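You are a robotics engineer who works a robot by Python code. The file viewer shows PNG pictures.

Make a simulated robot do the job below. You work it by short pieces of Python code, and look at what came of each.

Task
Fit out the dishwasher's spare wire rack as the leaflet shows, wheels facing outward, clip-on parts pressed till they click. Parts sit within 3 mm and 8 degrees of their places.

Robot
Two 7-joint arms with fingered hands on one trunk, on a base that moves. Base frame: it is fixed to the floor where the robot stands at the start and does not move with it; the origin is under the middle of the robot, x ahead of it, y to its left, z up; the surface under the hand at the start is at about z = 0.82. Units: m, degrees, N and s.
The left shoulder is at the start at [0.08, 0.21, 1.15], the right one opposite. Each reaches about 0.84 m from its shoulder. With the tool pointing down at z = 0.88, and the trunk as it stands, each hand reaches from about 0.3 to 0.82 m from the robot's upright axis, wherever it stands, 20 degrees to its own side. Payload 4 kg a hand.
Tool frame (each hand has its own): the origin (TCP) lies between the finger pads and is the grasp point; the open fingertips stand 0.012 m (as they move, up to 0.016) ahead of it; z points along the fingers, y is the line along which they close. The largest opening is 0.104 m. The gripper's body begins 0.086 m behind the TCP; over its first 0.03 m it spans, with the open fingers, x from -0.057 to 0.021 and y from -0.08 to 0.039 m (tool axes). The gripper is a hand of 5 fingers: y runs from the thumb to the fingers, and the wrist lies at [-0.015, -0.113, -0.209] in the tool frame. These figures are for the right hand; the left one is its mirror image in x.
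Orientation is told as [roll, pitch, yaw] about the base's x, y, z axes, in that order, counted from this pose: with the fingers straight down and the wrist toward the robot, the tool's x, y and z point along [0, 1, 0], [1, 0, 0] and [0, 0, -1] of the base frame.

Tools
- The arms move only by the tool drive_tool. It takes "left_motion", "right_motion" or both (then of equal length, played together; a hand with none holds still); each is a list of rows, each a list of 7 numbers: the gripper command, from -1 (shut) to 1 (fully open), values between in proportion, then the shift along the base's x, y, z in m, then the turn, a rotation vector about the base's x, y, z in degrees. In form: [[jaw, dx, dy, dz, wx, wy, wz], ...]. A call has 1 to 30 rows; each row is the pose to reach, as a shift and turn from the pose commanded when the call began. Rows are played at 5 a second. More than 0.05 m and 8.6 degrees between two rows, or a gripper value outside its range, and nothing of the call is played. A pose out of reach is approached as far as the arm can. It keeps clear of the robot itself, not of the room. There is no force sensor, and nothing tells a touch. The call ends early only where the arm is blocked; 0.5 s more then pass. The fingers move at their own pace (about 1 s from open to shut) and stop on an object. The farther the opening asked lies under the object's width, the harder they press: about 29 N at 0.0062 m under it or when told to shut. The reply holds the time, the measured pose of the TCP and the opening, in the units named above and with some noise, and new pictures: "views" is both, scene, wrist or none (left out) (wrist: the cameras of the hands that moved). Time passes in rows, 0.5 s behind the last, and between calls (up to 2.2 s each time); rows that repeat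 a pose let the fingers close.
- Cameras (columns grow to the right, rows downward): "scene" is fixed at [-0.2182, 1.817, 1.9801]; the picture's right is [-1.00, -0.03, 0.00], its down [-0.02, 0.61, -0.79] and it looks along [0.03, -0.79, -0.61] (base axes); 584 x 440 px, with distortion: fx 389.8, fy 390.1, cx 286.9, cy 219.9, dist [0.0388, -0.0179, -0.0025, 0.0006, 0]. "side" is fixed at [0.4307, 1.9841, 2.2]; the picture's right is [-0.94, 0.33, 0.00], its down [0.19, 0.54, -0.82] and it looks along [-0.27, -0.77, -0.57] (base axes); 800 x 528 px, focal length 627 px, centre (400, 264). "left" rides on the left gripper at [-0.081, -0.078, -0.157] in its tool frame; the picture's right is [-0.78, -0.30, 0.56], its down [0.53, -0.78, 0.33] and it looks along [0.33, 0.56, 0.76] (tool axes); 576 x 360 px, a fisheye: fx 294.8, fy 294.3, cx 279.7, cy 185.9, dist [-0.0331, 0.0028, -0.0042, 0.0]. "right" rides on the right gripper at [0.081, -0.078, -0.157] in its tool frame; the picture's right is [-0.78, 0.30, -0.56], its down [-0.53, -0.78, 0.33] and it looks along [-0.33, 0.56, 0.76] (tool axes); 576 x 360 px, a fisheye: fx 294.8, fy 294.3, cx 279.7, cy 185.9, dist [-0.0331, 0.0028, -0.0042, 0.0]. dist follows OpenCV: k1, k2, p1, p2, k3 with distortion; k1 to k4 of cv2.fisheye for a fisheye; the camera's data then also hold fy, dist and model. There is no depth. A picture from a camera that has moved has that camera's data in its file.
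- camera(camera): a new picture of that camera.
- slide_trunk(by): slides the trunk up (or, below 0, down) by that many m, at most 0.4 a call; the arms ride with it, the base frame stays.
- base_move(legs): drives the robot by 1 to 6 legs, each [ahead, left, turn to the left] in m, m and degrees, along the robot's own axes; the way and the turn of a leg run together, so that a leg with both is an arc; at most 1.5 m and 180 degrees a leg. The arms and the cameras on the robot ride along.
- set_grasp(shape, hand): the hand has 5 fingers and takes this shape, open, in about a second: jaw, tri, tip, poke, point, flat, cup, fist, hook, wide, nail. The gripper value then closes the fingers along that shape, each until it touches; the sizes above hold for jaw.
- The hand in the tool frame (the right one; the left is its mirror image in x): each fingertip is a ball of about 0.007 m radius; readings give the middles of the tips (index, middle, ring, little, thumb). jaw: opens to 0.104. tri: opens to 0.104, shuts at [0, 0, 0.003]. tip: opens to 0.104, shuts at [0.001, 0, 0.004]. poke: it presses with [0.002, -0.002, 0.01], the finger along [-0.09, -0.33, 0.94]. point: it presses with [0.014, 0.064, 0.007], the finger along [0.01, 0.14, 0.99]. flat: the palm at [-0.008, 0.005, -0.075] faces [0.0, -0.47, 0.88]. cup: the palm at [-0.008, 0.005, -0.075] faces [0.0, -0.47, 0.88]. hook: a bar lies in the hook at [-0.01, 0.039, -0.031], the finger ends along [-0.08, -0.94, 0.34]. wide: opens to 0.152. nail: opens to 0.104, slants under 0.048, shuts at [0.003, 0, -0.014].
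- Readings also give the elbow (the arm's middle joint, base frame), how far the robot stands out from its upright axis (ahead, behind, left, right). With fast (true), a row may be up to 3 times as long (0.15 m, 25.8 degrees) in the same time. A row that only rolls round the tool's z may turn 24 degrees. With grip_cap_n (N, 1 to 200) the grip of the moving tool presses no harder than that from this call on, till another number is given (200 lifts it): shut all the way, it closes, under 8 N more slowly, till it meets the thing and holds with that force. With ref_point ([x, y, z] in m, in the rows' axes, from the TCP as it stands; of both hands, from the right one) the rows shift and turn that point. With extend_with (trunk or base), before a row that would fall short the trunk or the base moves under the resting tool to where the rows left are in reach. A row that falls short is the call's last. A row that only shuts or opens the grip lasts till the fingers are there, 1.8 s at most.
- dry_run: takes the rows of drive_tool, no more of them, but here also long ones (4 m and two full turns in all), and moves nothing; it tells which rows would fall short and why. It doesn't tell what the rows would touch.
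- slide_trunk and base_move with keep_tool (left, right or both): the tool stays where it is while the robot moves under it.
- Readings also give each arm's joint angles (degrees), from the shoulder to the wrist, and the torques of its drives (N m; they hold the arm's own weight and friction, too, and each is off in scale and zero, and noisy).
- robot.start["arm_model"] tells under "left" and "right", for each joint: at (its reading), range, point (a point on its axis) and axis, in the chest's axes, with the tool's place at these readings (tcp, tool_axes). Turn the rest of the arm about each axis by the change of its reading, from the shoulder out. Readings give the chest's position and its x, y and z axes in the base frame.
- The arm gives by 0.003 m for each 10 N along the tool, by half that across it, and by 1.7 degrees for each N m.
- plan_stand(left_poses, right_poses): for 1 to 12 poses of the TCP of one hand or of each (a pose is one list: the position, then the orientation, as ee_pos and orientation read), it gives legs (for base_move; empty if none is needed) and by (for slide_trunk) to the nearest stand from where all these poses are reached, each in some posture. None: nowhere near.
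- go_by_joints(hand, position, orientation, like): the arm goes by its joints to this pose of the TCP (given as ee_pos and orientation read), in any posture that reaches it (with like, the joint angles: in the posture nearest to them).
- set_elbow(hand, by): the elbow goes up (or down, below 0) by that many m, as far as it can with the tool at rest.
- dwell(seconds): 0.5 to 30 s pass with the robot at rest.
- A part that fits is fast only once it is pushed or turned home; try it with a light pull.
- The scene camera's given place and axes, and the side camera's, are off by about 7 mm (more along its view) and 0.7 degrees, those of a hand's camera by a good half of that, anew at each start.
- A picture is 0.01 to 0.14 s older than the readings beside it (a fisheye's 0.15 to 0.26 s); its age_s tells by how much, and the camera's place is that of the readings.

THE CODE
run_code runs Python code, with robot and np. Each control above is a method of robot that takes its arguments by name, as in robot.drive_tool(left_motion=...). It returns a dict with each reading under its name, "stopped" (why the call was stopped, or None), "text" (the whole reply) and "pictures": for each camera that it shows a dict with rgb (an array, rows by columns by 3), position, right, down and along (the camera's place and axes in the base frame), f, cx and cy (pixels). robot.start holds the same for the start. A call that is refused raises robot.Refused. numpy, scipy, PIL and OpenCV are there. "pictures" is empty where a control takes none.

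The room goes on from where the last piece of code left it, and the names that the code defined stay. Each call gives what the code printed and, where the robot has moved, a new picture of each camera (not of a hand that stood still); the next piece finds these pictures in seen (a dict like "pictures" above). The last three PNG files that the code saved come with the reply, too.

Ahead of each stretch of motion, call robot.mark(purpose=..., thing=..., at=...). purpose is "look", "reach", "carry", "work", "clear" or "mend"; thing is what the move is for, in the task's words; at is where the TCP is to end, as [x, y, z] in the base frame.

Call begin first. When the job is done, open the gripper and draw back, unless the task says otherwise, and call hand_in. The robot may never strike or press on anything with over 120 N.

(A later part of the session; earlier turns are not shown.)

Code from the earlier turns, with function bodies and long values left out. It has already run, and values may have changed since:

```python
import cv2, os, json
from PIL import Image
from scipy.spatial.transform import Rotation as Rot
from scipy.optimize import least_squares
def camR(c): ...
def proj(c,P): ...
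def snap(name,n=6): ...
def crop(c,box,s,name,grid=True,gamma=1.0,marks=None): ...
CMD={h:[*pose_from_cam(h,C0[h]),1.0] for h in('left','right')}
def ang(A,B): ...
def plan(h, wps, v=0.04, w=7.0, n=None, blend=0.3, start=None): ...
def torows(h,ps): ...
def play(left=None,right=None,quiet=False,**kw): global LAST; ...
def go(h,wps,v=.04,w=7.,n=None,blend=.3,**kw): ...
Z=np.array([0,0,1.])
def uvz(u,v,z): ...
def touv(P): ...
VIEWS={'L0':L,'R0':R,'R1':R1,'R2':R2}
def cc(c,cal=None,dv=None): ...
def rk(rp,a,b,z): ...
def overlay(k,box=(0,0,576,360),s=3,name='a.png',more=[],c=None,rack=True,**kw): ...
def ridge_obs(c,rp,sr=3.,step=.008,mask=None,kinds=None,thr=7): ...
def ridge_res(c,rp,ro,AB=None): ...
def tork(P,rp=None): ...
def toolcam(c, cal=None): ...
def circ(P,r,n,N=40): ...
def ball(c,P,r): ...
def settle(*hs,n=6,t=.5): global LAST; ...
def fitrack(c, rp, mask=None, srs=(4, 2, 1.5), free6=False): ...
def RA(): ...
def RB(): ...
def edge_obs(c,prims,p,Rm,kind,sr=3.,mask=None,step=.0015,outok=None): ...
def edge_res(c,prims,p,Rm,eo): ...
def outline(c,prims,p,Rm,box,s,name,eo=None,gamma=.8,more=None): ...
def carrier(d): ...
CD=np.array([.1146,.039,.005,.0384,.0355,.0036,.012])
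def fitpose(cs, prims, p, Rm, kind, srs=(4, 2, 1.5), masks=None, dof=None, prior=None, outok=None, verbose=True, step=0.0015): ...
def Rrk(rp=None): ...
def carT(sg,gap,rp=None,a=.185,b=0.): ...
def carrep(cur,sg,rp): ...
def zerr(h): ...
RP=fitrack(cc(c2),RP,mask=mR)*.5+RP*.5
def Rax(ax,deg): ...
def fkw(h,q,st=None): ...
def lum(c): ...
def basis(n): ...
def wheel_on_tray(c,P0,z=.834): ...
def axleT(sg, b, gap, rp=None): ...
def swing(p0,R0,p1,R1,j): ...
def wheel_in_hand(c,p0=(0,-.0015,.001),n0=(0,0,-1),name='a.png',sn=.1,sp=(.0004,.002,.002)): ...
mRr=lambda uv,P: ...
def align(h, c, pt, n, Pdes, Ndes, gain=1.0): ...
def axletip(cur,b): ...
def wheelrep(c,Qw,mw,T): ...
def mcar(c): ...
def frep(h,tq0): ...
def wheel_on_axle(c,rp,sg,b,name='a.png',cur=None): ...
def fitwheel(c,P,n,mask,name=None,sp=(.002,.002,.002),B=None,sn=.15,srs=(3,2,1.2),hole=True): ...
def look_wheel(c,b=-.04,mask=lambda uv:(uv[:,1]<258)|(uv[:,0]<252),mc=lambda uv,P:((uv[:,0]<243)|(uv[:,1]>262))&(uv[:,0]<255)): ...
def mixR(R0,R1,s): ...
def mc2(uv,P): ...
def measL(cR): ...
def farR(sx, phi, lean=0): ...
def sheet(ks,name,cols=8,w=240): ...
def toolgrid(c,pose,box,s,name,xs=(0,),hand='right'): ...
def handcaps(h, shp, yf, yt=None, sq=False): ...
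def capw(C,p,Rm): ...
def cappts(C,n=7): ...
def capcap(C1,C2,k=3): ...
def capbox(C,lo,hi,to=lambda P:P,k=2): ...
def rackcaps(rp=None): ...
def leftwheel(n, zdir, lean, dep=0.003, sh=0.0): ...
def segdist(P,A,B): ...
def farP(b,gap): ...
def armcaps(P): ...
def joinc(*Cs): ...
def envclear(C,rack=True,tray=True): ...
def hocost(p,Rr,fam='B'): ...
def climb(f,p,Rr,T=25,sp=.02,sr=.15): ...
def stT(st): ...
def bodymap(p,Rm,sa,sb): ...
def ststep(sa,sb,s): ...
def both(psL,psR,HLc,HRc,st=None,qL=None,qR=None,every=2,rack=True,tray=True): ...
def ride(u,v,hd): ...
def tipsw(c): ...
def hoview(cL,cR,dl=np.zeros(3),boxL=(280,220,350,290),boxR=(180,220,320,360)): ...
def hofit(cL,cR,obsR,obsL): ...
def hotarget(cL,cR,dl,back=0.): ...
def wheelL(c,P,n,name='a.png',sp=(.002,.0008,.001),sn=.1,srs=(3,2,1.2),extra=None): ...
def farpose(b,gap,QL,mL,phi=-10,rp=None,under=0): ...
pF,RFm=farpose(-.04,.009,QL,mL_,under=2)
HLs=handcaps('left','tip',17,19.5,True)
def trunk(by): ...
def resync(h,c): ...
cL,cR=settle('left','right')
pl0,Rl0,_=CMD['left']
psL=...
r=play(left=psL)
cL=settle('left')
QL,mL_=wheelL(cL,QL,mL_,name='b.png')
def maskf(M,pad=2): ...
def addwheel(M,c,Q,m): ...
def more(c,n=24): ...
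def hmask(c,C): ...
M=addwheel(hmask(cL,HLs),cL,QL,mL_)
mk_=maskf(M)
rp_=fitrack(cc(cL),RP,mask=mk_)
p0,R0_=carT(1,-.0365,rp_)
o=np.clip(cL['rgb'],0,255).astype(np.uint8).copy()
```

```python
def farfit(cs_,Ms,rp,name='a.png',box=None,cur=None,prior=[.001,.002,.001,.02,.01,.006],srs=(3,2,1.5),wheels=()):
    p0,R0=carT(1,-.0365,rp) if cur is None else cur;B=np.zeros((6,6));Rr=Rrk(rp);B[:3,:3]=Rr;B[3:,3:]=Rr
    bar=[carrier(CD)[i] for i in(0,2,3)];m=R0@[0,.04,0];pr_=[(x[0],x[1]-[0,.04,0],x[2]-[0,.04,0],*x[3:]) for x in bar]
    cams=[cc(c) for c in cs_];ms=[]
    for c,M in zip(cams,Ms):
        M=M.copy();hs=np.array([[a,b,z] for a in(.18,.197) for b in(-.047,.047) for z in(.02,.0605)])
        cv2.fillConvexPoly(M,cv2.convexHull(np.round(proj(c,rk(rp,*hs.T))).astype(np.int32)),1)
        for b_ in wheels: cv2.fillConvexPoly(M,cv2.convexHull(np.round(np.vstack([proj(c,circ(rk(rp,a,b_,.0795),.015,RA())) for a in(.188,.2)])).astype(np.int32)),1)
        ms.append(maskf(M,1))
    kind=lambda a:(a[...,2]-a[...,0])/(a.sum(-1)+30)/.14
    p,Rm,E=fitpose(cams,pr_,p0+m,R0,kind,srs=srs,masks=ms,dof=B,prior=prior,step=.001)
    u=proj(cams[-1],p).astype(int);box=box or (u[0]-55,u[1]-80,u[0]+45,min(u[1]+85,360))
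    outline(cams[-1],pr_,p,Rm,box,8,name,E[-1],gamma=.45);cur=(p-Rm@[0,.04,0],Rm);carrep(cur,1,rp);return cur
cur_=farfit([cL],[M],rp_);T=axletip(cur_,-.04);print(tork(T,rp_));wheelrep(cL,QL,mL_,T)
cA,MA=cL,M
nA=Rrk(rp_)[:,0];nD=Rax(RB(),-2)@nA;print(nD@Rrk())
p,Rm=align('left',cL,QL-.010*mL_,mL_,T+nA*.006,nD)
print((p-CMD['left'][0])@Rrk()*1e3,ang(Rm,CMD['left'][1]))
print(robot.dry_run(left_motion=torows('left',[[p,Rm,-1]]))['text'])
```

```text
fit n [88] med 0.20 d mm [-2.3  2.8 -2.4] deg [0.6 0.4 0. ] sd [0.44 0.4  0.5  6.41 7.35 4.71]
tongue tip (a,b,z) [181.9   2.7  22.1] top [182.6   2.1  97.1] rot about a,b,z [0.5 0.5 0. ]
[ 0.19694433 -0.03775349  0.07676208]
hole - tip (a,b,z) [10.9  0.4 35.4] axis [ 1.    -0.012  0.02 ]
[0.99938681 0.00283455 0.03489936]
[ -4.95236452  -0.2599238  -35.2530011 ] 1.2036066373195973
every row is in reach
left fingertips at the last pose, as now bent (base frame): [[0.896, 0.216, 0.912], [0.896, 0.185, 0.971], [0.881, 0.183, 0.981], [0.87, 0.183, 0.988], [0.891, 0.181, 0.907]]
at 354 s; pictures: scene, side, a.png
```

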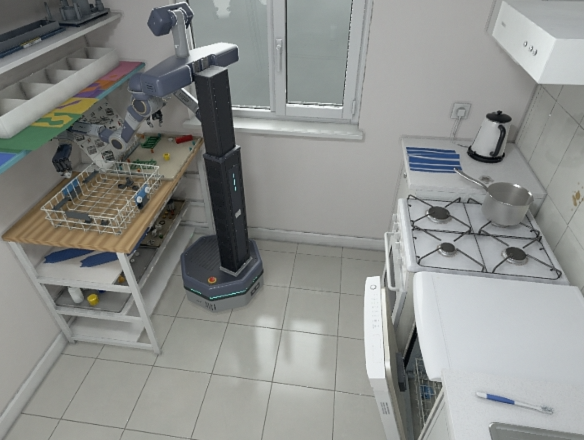

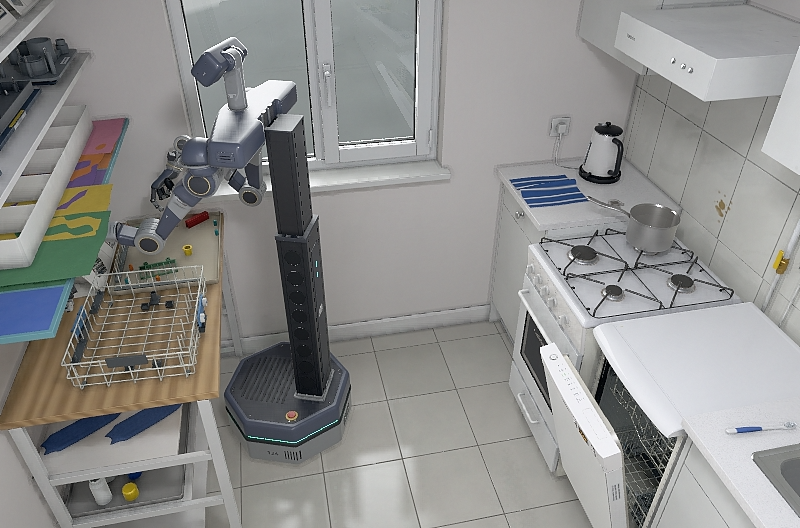

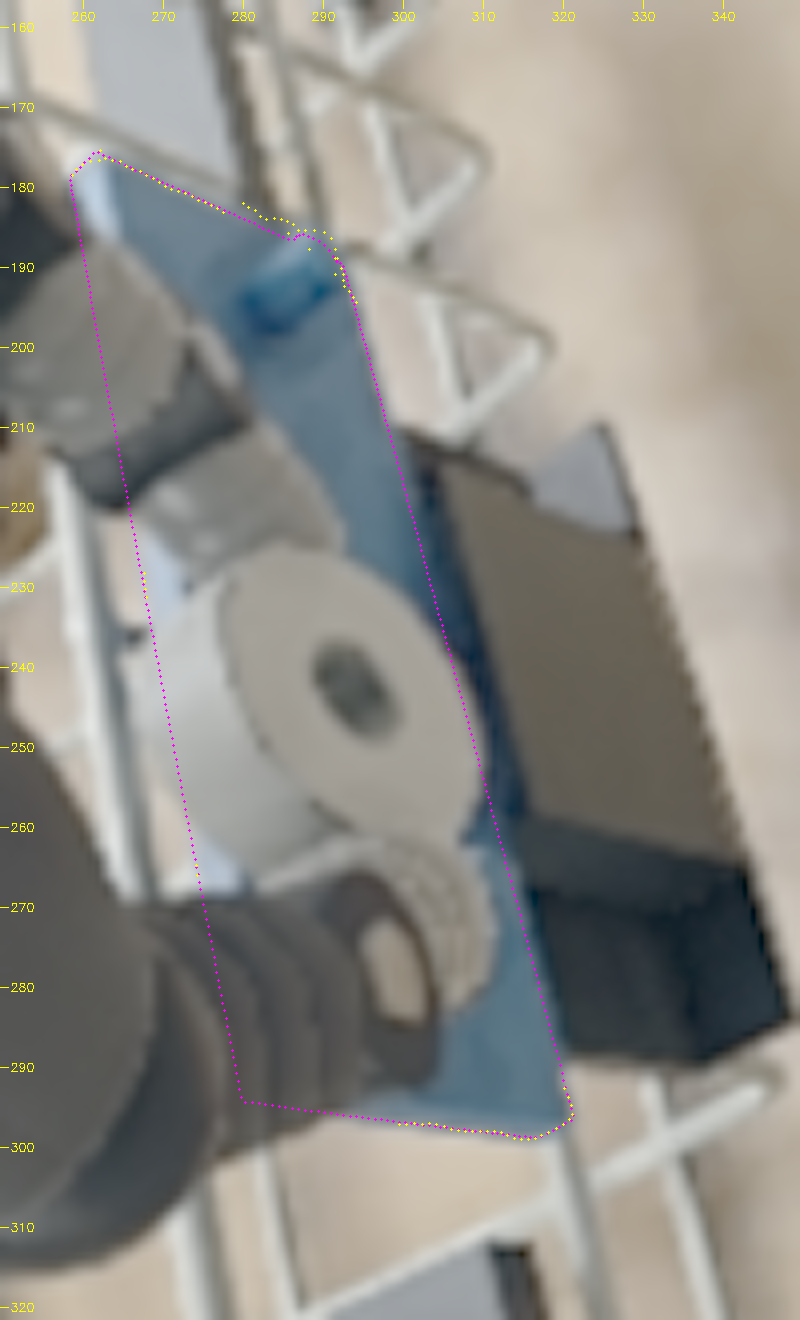

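```python
robot.mark(purpose='carry',thing='wheel',at=p.tolist())
go('left',[(p+RA()*.002+Z*.008,Rm,None),(p,Rm,None,.004)],v=.012)
cL=settle('left',n=20);tq0=cL['tq'];QL,mL_=wheelL(cL,QL,mL_,name='b.png')
M=addwheel(hmask(cL,HLs),cL,QL,mL_);rp_=fitrack(cc(cL),RP,mask=maskf(M))
cur1=farfit([cL],[M],RP,cur=cur_,prior=[.002,.002,.002,.02,.01,.006]);wheelrep(cL,QL,mL_,axletip(cur1,-.04))
cur2=farfit([cA,cL],[MA,M],RP,cur=cur_,name='c.png',prior=[.002,.002,.002,.02,.01,.006]);wheelrep(cL,QL,mL_,axletip(cur2,-.04))
wheelrep(cL,QL,mL_,axletip(cur_,-.04))
```

```text
left t 356.0 pos [0.8973, 0.1986, 0.9125] [12.1, -10.2, 80.8] err mm [2.4 1.1 0.1] deg [ 0.3  0.2 -0.3] w 0.0202 q [8.1, 45.6, 7.6, 41.5, -51.8, -101.8, 89.2]
shot L69
  left act-cmd [ 0.7  0.9 -0.9] [ 0.24  0.21 -0.29] read-cmd [2.5 1.1 0.4] w 0.0202 tips [[-0.2, 16.2, 4.1], [8.7, -2.6, -58.7], [0.3, -19.3, 3.4]]
wheel [57, 32, 19] med 0.22 [-4.6 -1.7  1.7] [-0.972 -0.019 -0.235] sd [0.3 0.3 0.7 9.2 7.5] tips [[-0.2, 16.2, 4.1], [0.3, -19.3, 3.4]]
fitrack n 66 med 0.19 uvz [0.6611 0.3448 0.8288] yaw -9.69 []
fit n [44] med 0.24 d mm [ 0.6  0.1 -3.9] deg [ 0.8  0.  -0.1] sd [ 1.25  1.72  1.47 18.1   9.14  5.91]
tongue tip (a,b,z) [182.7   1.5  21.1] top [183.6  -0.2  96.1] rot about a,b,z [1.3 0.7 0.2]
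hole - tip (a,b,z) [ 7.1 -0.6  4.6] axis [ 1.    -0.011  0.022]
fit n [93, 40] med 0.34 d mm [ 0.4 -0.1  0.1] deg [-0.1 -0.3 -0.3] sd [0.46 0.43 0.54 6.77 6.6  5.22]
tongue tip (a,b,z) [182.8   0.8  25. ] top [183.    0.2 100. ] rot about a,b,z [ 0.5  0.2 -0. ]
hole - tip (a,b,z) [ 7.6 -0.6 -0. ] axis [ 1.    -0.011  0.022]
hole - tip (a,b,z) [ 7.7 -0.6  0.1] axis [ 1.    -0.011  0.022]
at 357 s; pictures: scene, left, side, b.png, a.png, c.png
```

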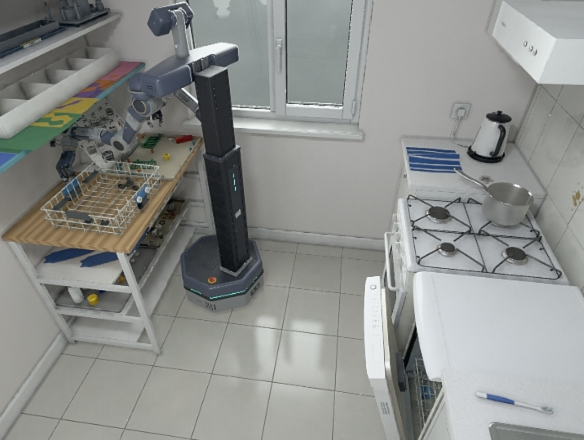

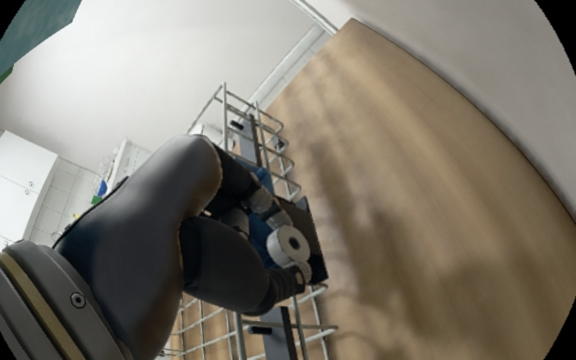

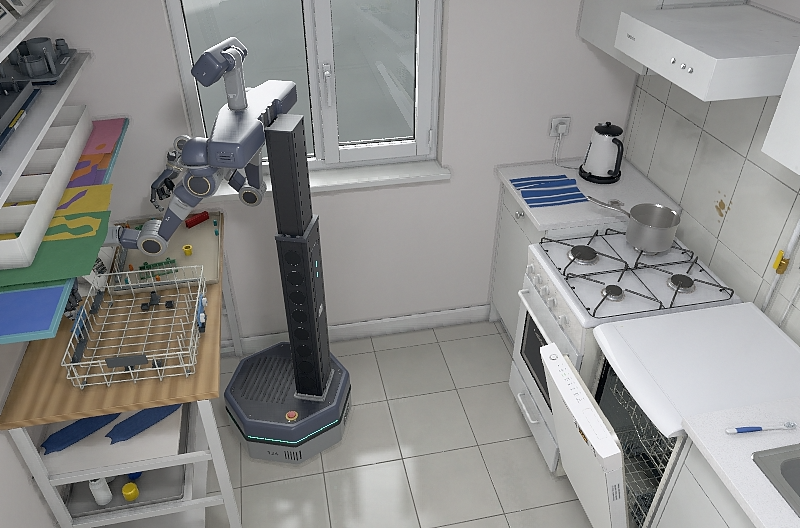

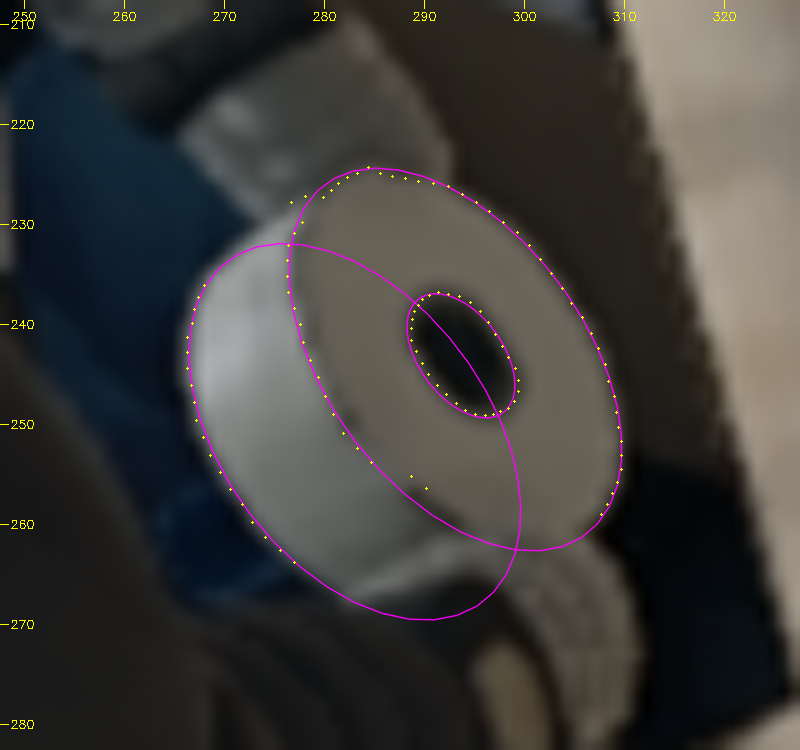

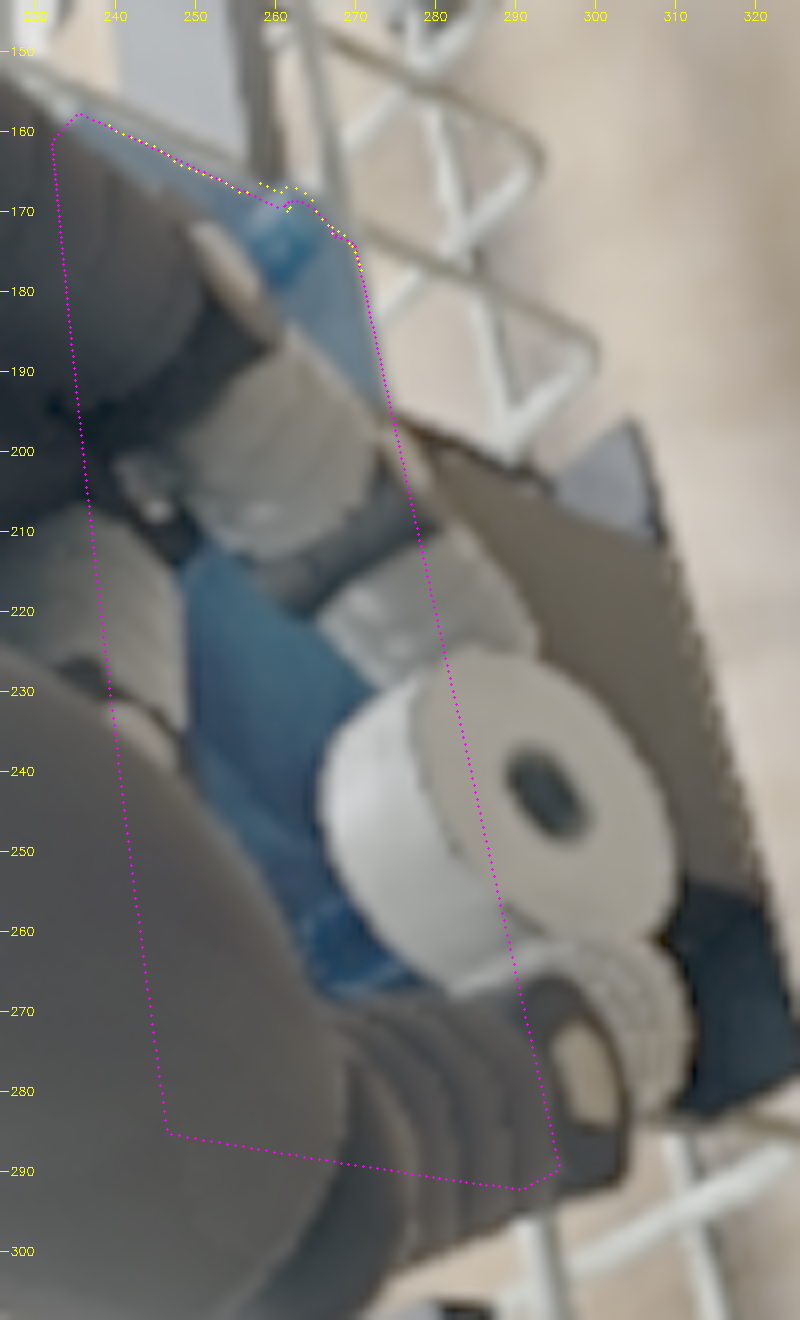

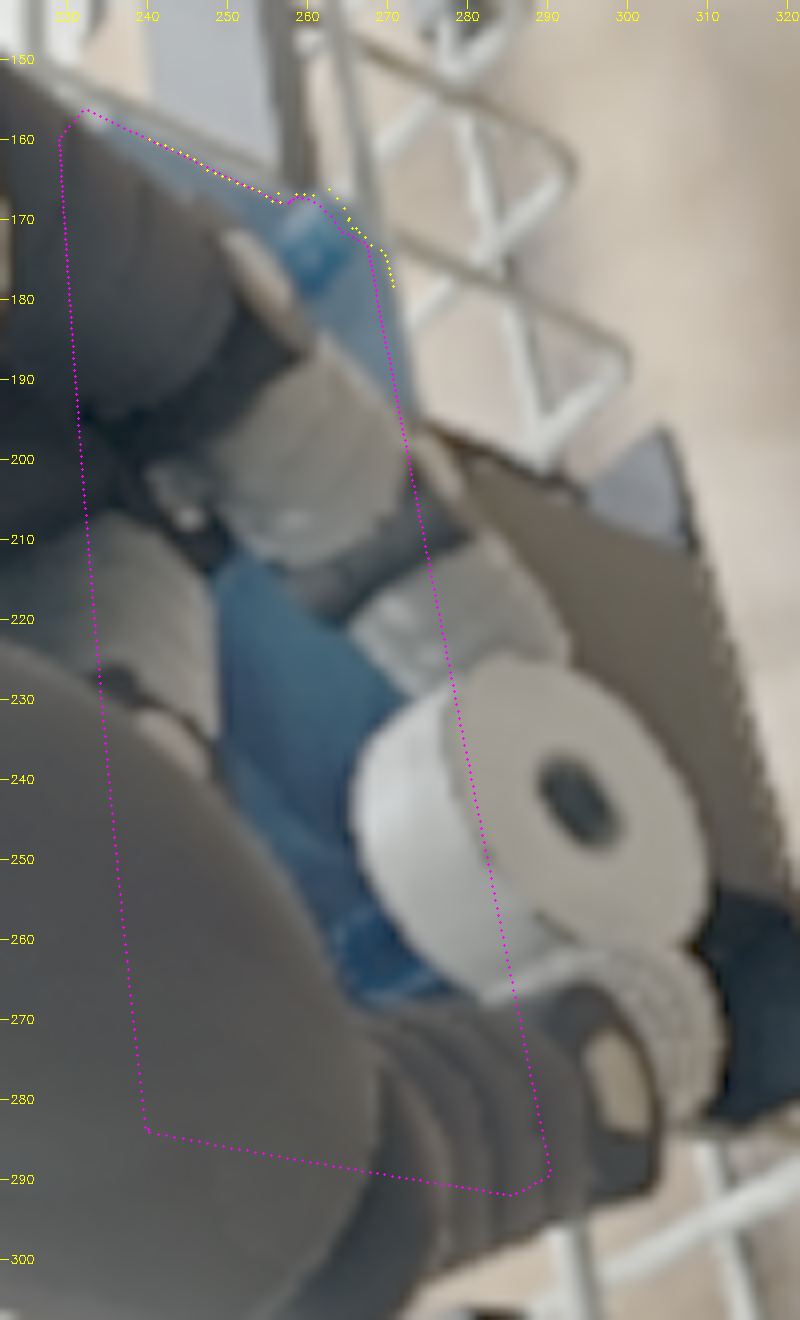

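```python
for k in('L68','L69'):
    c=VIEWS[k];print(k,c['pose'][0],c['read'][0],fkw('left',c['q'])[0])
```

```text
L68 [0.89975388 0.19785635 0.94795933] [0.8995 0.1977 0.948 ] [0.89919879 0.20041643 0.94964203]
L69 [0.89561057 0.19836811 0.91156305] [0.8974 0.1986 0.9128] [0.89528325 0.19997022 0.91554932]
at 357 s; pictures: none, as the robot has not moved
```

```python
def pert(c,x):
    o=dict(c);Rr=Rot.from_rotvec(x[3:6]).as_matrix();piv=c['piv'];o['position']=piv+Rr@(c['position']-piv)+x[:3];o['right'],o['down'],o['along']=camR(c)@Rr.T;return o
def farbundle(cs_,Ms,wheels=(),sig=[.0012,.002,.0006,.02,.012,.005],name='a.png',z0=-.0365,sc=(.003,.004),init=None):
    cams=[dict(cc(c),piv=c['pose'][0]) for c in cs_];n=len(cams);Rr=Rrk(RP)
    p0,R0=carT(1,z0,RP);bar=[carrier(CD)[i] for i in(0,2,3)];m=R0@[0,.04,0];pr_=[(x[0],x[1]-[0,.04,0],x[2]-[0,.04,0],*x[3:]) for x in bar];pc_=p0+m
    x=np.zeros(7+6*n)
    for i in range(n):
        r2=fitrack(cams[i],RP,mask=maskf(Ms[i]));x[7+6*i:10+6*i]=RP[:3]-r2[:3]
    po=lambda x:(pc_+Rr@x[:3],Rot.from_rotvec(Rr@x[3:6]).as_matrix()@R0)
    kind=lambda a:(a[...,2]-a[...,0])/(a.sum(-1)+30)/.14
    for sr in(3,2,1.5):
        RO_,EO=[],[]
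        for i in range(n):
            c=pert(cams[i],x[7+6*i:13+6*i]);M=Ms[i].copy()
            cv2.fillConvexPoly(M,cv2.convexHull(np.round(proj(c,rk(RP,*np.array([[a,b,z] for a in(.18,.197) for b in(-.047,.047) for z in(.02,.0605)]).T))).astype(np.int32)),1)
            for b_ in wheels: cv2.fillConvexPoly(M,cv2.convexHull(np.round(np.vstack([proj(c,circ(rk(RP,a,b_,.0795),.015,RA())) for a in(.188,.2)])).astype(np.int32)),1)
            EO.append(edge_obs(c,pr_,*po(x),kind,sr,maskf(M,1),.001))
            cv2.fillConvexPoly(M,cv2.convexHull(np.round(proj(c,rk(RP,*np.array([[a,b,z] for a in(.182,.188) for b in(-.058,.058) for z in(.06,.1)]).T))).astype(np.int32)),1)
            RO_.append(ridge_obs(c,RP,sr,.004,mask=maskf(M,1),thr=5))
        def f(x):
            o=[]
            for i in range(n):
                c=pert(cams[i],x[7+6*i:13+6*i]);o+=[ridge_res(c,RP,RO_[i])/.6,(edge_res(c,pr_,*po(x),EO[i])-x[6])/.7]
            return np.concatenate(o)
        def g(x):
            e=f(x);return np.r_[np.sign(e)*np.sqrt(np.log1p(e*e)),x/np.r_[sig,.3,([sc[0]]*3+[sc[1]]*3)*n]]
        r=least_squares(g,x,x_scale=.001);x=r.x
    C=np.linalg.inv(r.jac.T@r.jac);print('n',[len(a) for a in RO_],[len(e[0]) for e in EO],'med %.2f'%np.median(np.abs(f(x))*.6),'carrier',(x[:3]*1e3).round(1),np.degrees(x[3:6]).round(1),'bias px %.2f'%x[6])
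    for i in range(n): print('  cam',(x[7+6*i:10+6*i]@Rr*1e3).round(1),np.degrees(x[10+6*i:13+6*i]@Rr).round(2))
    p,Rm=po(x);c=pert(cams[-1],x[-6:]);u=proj(c,p).astype(int);outline(c,pr_,p,Rm,(u[0]-45,u[1]-80,u[0]+55,min(u[1]+85,360)),8,name,EO[-1],gamma=.45,more=[circ(axletip((p-Rm@[0,.04,0],Rm),b_)-Rm[:,2]*o,.0036,Rm[:,2]) for b_ in(-.04,.04) for o in(0,.012)])
    # the carrier as the last (unperturbed) camera frame has it
    Rq=Rot.from_rotvec(x[-3:]).as_matrix();piv=cams[-1]['piv'];pw=piv+Rq.T@(p-x[-6:-3]-piv);Rw=Rq.T@Rm
    def Tb(x,b_=-.04): p,Rm=po(x);return axletip((p-Rm@[0,.04,0],Rm),b_)-x[-6:-3]
    J=np.array([(Tb(x+np.eye(len(x))[k]*1e-5)-Tb(x))/1e-5 for k in range(len(x))]).T;print('  sd tip',(np.sqrt(np.diag(Rr.T@J@C@J.T@Rr))*1e3).round(2))
    return pw-Rw@[0,.04,0],Rw
QL=np.array([-.0040,-.0010,.0030]);mL_=np.array([-.97,-.01,-.243]);mL_/=np.linalg.norm(mL_)
cur3=farbundle([cA,cL],[MA,M]);wheelrep(cL,QL,mL_,axletip(cur3,-.04))
cur4=farbundle([cL],[M],name='b.png');wheelrep(cL,QL,mL_,axletip(cur4,-.04))
```

```text
fitrack n 74 med 0.22 uvz [0.6611 0.3441 0.8316] yaw -9.68 []
fitrack n 66 med 0.19 uvz [0.6611 0.3448 0.8288] yaw -9.69 []
n [147, 134] [89, 46] med 0.20 carrier [-0.5  0.7 -0.5] [-0.2 -0.2  0.2] bias px 0.41
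  cam [-0.2  1.8 -2.9] [-0.06  0.11 -0.12]
  cam [-0.5  1.5 -0.1] [-0.06  0.05 -0.09]
  sd tip [0.58 0.55 0.69]
hole - tip (a,b,z) [ 4.6  1.2 -0.8] axis [ 1.    -0.004  0.031]
fitrack n 66 med 0.19 uvz [0.6611 0.3448 0.8288] yaw -9.69 []
n [134] [46] med 0.17 carrier [ 0.3 -1.1 -0.2] [0.3 0.1 0.1] bias px 0.15
  cam [-0.4  1.5 -0.2] [-0.07  0.07 -0.1 ]
  sd tip [0.88 1.16 0.98]
hole - tip (a,b,z) [ 3.9  3.3 -0.7] axis [ 1.    -0.004  0.031]
at 357 s; pictures: a.png, b.png
```

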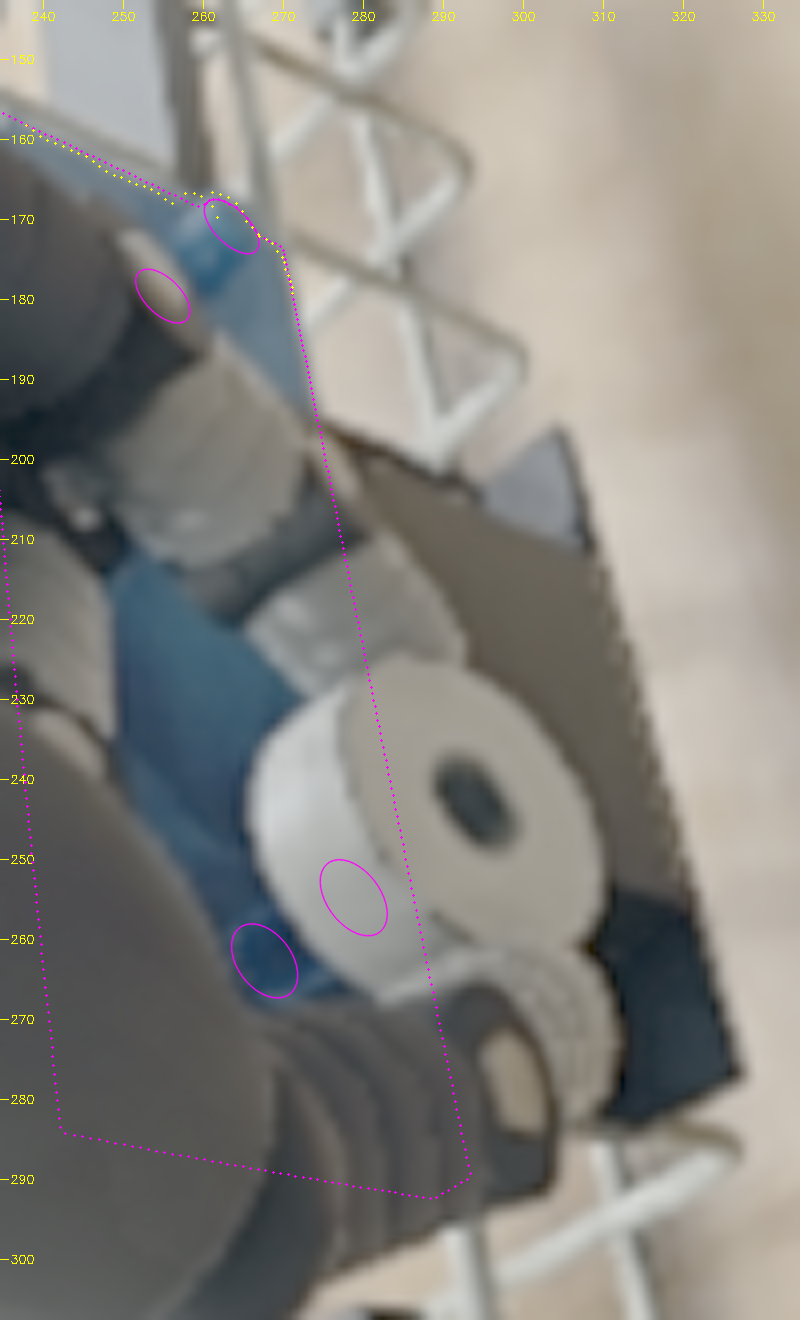

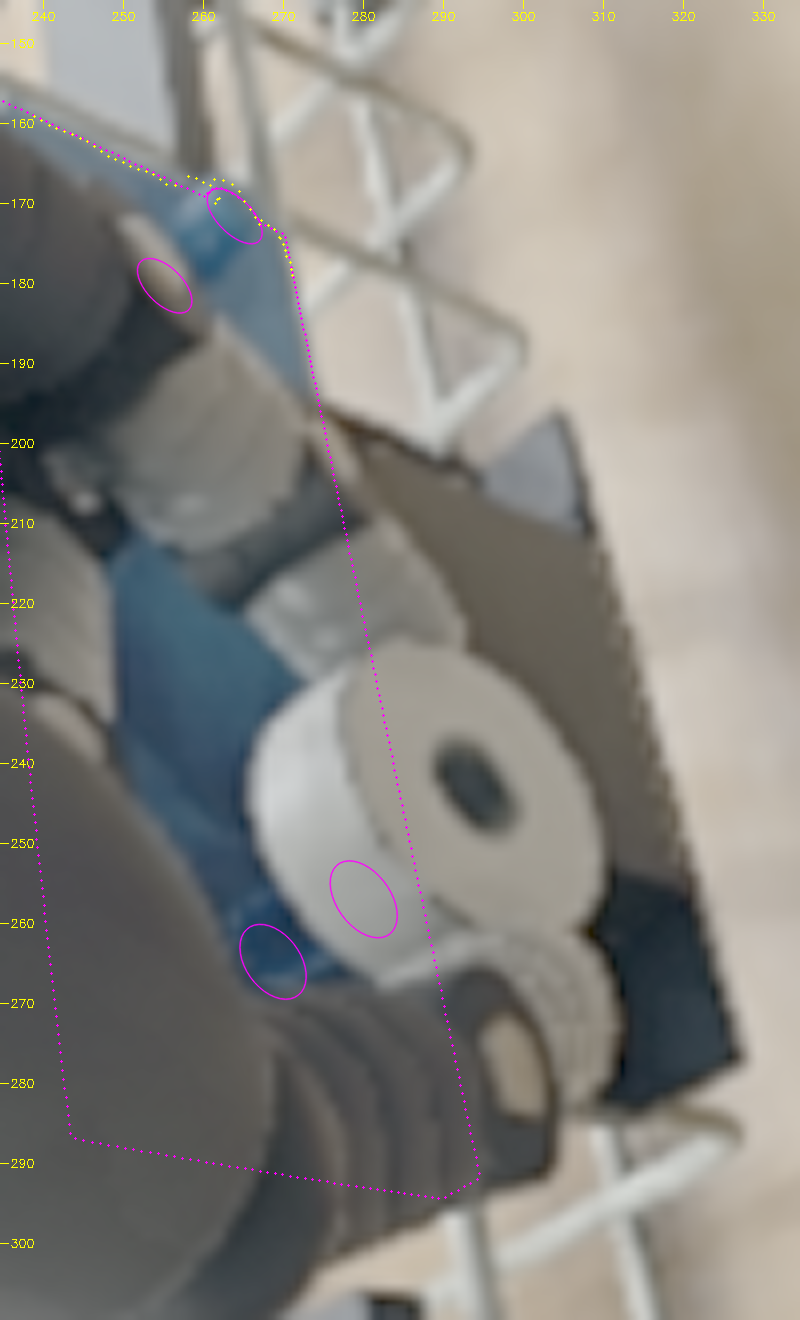

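```python
cB,MB=cL,M
p0=CMD['left'][0];p1=p0+Rrk()@np.array([-.002,-.001,.0003]);p2=p1-RA()*.008
robot.mark(purpose='carry',thing='wheel',at=p2.tolist())
go('left',[(p1,None,None,.0015),(p2,None,None)],v=.003,blend=.1);frep('left',tq0)
cL=settle('left',n=12);Q2,m2=wheelL(cL,QL,mL_,name='b.png',sp=(.003,.0004,.0005))
M=addwheel(hmask(cL,HLs),cL,Q2,m2)
cur3=farbundle([cA,cB,cL],[MA,MB,M]);wheelrep(cL,Q2,m2,axletip(cur3,-.04))
```

```text
left t 358.1 pos [0.8845, 0.2, 0.9126] [12.1, -10.2, 80.8] err mm [-0.4  1.8 -0.1] deg [ 0.3  0.2 -0.3] w 0.0202 q [7.7, 43.2, 7.6, 45.5, -51.7, -103.0, 88.1]
  F(a,b,z) [ 0.  -0.1 -0. ] err [-0.7  1.7 -0.1] w 0.0202
shot L70
  left act-cmd [0.7 2.4 1. ] [ 0.31  0.26 -0.28] read-cmd [-0.3  1.9 -0.2] w 0.0202 tips [[-0.2, 16.2, 4.1], [8.7, -2.6, -58.7], [0.3, -19.3, 3.4]]
wheel [59, 32, 19] med 0.19 [-4.9 -1.9  1.3] [-0.972 -0.015 -0.235] sd [ 0.3  0.3  0.7 10.3  8.4] tips [[-0.2, 16.2, 4.1], [0.3, -19.3, 3.4]]
fitrack n 74 med 0.22 uvz [0.6611 0.3441 0.8316] yaw -9.68 []
fitrack n 66 med 0.19 uvz [0.6611 0.3448 0.8288] yaw -9.69 []
fitrack n 67 med 0.14 uvz [0.6609 0.3457 0.831 ] yaw -9.75 []
n [147, 135, 133] [90, 46, 63] med 0.19 carrier [-0.4  1.  -0.6] [-0.1  0.   0.1] bias px 0.36
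  cam [ 0.2  1.9 -2.6] [-0.11  0.12 -0.1 ]
  cam [-0.   1.5  0.3] [-0.11  0.04 -0.08]
  cam [-0.6  0.6 -2.6] [-0.03  0.01 -0.1 ]
  sd tip [0.53 0.53 0.65]
hole - tip (a,b,z) [-4.6 -0.5  0.3] axis [ 1.    -0.008  0.021]
at 359 s; pictures: scene, left, side, b.png, a.png
```

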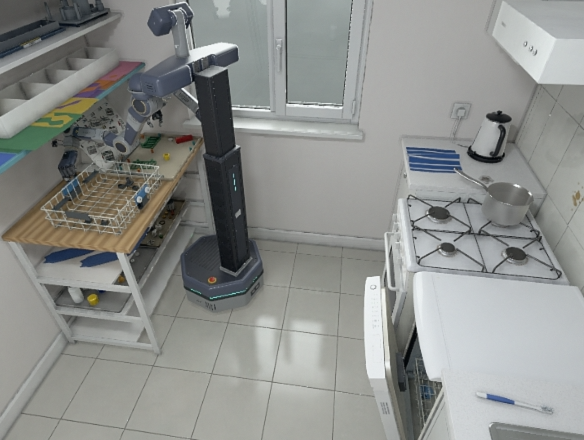

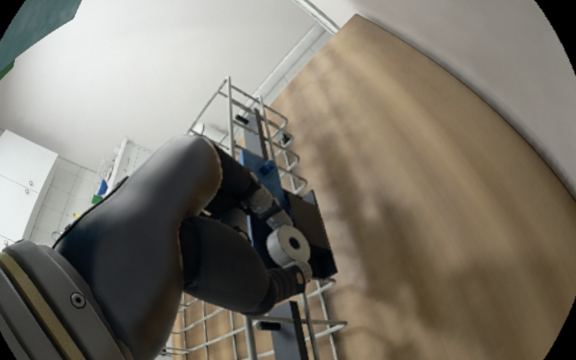

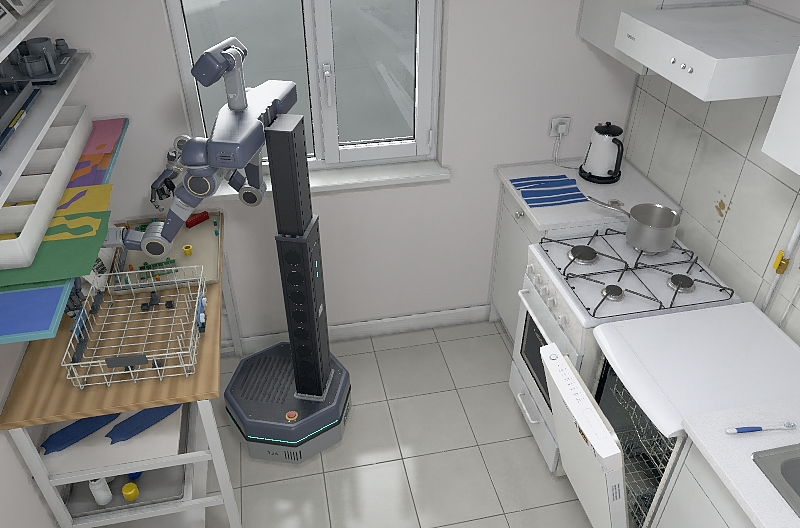

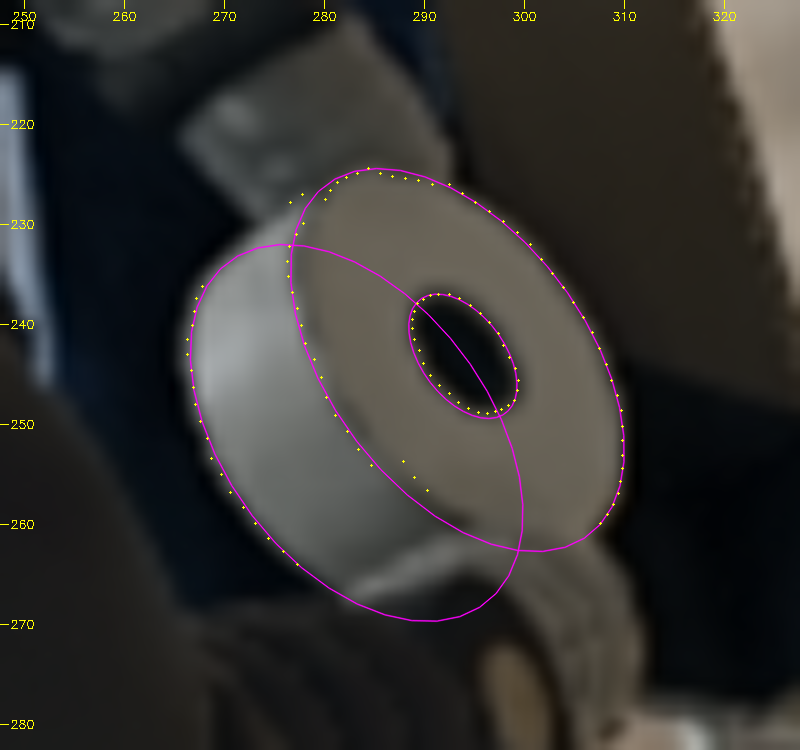

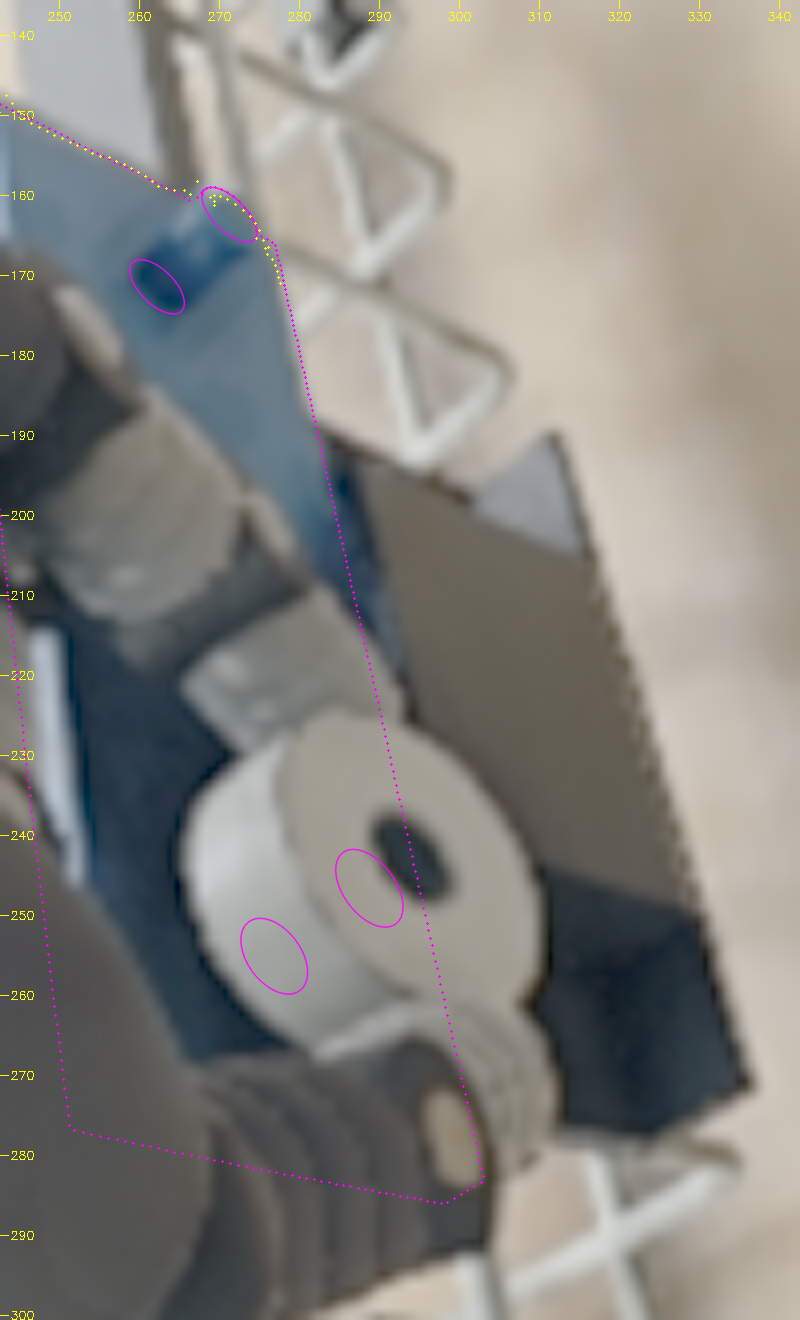

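```python
cC,MC=cL,M
p2=CMD['left'][0]-RA()*.014
robot.mark(purpose='work',thing='wheel',at=p2.tolist())
go('left',[(p2,None,None)],v=.004,grip_cap_n=15);frep('left',tq0)
cL=settle('left',n=12);Q2,m2=wheelL(cL,Q2,m2,name='b.png',sp=(.004,.001,.001),srs=(5,3,1.5))
M=addwheel(hmask(cL,HLs),cL,Q2,m2);fitrack(cc(cL),RP,mask=maskf(M))
crop(cL,(230,140,350,300),8,'a.png',gamma=.45);
```

```text
left t 360.2 pos [0.875, 0.2003, 0.9148] [11.3, -10.1, 80.8] err mm [ 3.9 -0.3  2.1] deg [ 0.  -0.6 -0.5] w 0.0208 q [7.0, 40.0, 7.5, 51.2, -51.7, -104.1, 87.1]
  F(a,b,z) [ 8.8 -1.2  1. ] err [3.9 0.4 2.1] w 0.0208
shot L71
  left act-cmd [ 4.3 -0.6  1. ] [ 0.17 -0.55 -0.47] read-cmd [ 3.9 -0.3  2.1] w 0.0208 tips [[-0.1, 16.6, 4.1], [8.7, -2.6, -58.7], [-1.2, -19.6, 3.2]]
wheel [58, 32, 18] med 0.21 [-5.8 -2.4  0.4] [-0.969  0.018 -0.247] sd [0.3 0.3 0.6 9.  7.9] tips [[-0.1, 16.6, 4.1], [-1.2, -19.6, 3.2]]
fitrack n 74 med 0.15 uvz [0.6572 0.345  0.8297] yaw -10.03 []
at 361 s; pictures: scene, left, side, b.png, a.png
```

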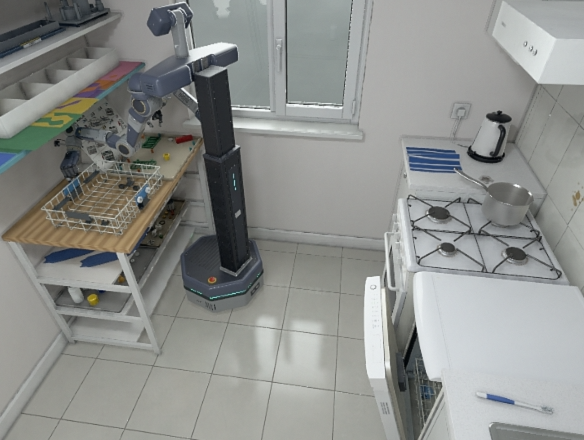

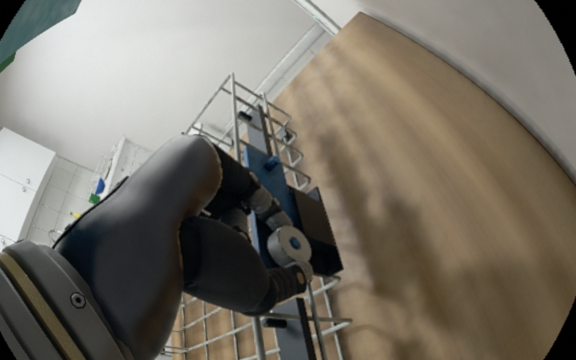

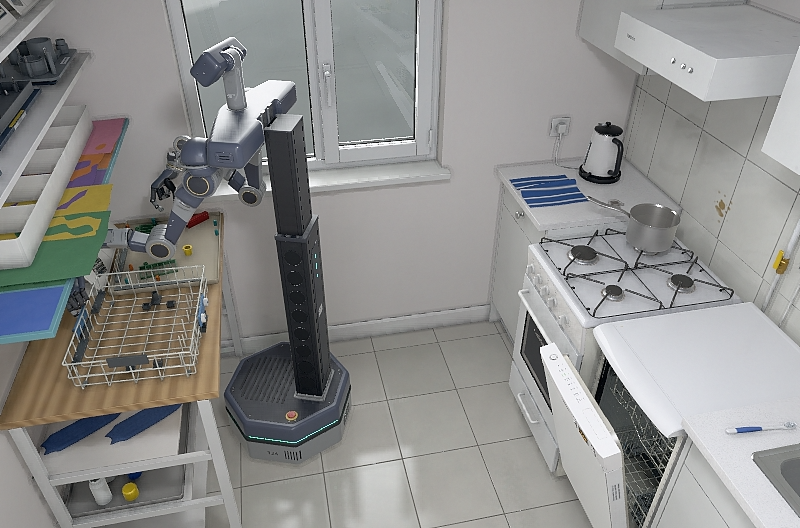

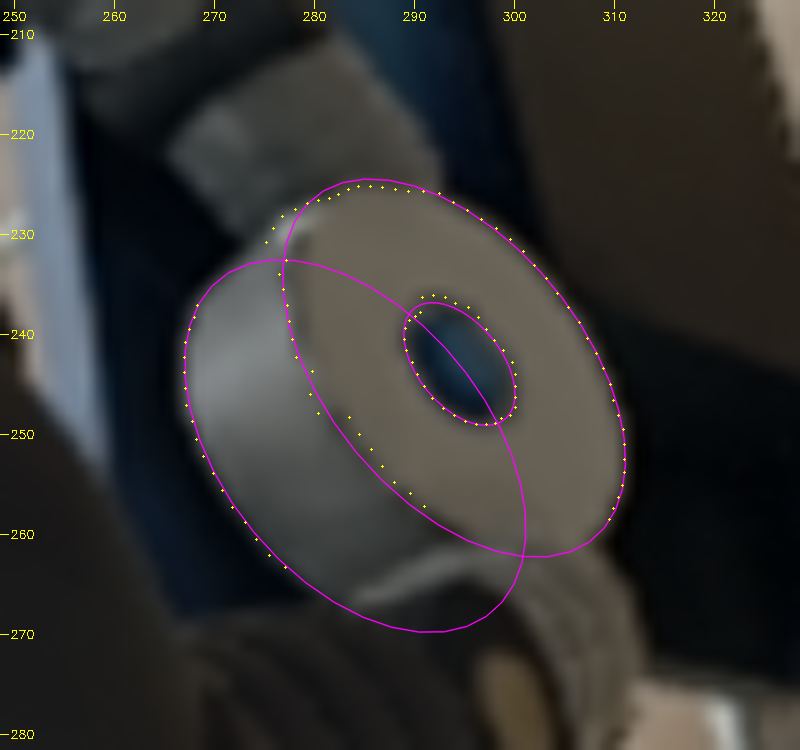

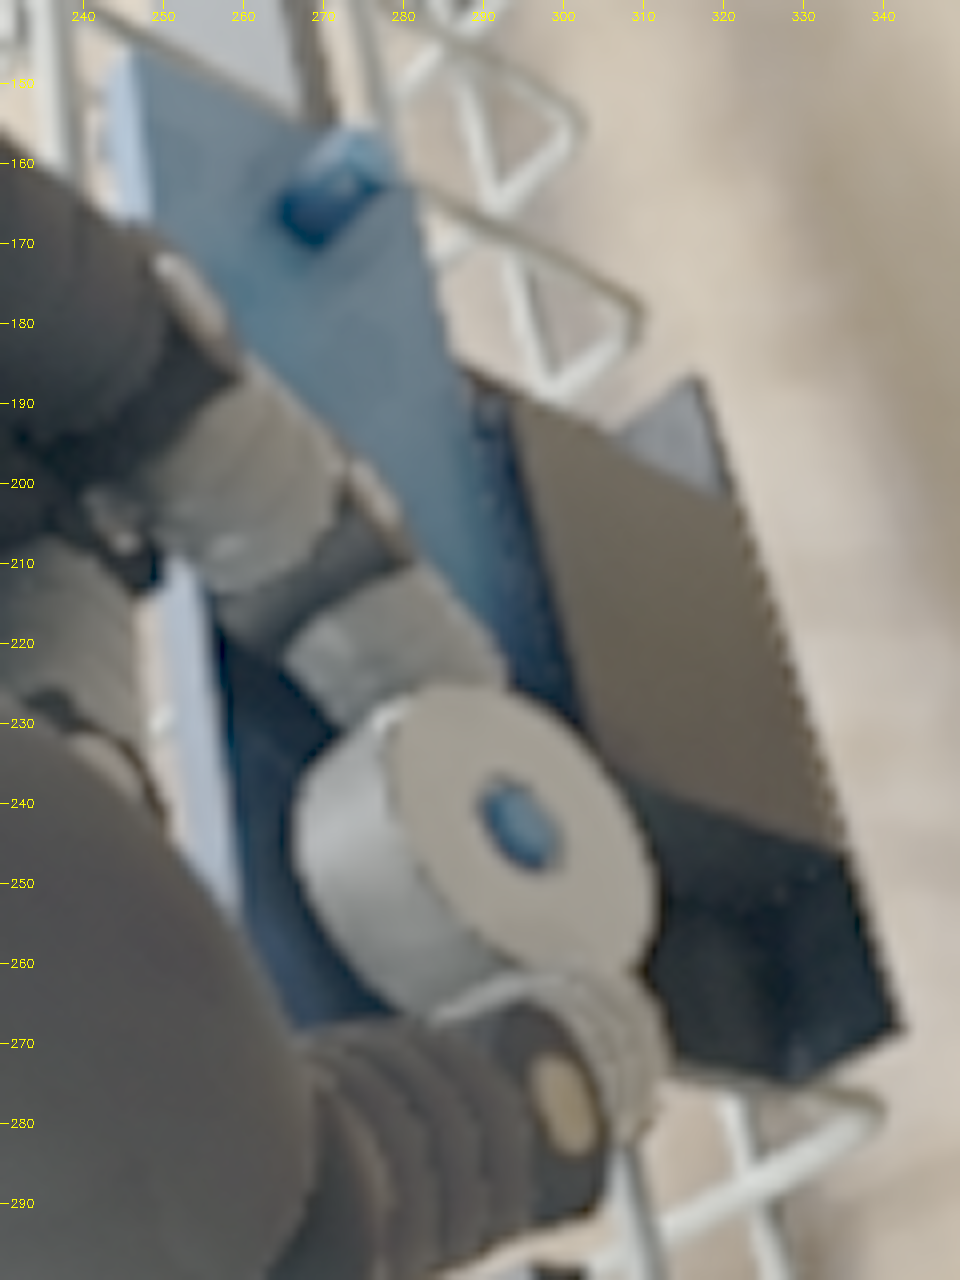

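```python
p2=CMD['left'][0]+RA()*.0075+Z*.0005
robot.mark(purpose='work',thing='wheel',at=p2.tolist())
go('left',[(p2,None,None)],v=.004);frep('left',tq0)
cL=settle('left',n=12);Q2,m2=wheelL(cL,Q2,m2,name='b.png',sp=(.004,.001,.001),srs=(3,1.5))
M=addwheel(hmask(cL,HLs),cL,Q2,m2);fitrack(cc(cL),RP,mask=maskf(M))
crop(cL,(230,140,350,300),8,'a.png',gamma=.45);
```

```text
left t 361.5 pos [0.8777, 0.2011, 0.9133] [11.9, -10.1, 81.2] err mm [-0.8  1.8  0.1] deg [ 0.1 -0.   0. ] w 0.0209 q [7.2, 41.5, 7.6, 48.2, -51.7, -103.9, 87.9]
  F(a,b,z) [-0.3 -0.4  0.9] err [-1.   1.6  0.1] w 0.0209
shot L72
  left act-cmd [-1.2  1.1 -0.6] [ 0.2  -0.06  0.17] read-cmd [-0.6  1.6 -0. ] w 0.0213 tips [[0.9, 16.8, 3.8], [8.7, -2.6, -58.7], [0.7, -19.1, 2.1]]
wheel [58, 32, 18] med 0.20 [-5.3 -2.3  0.6] [-0.971  0.015 -0.238] sd [0.3 0.3 0.6 9.6 7.3] tips [[0.9, 16.8, 3.8], [0.7, -19.1, 2.1]]
fitrack n 49 med 0.10 uvz [0.6623 0.3449 0.8295] yaw -9.90 []
at 362 s; pictures: scene, side, b.png, a.png
```

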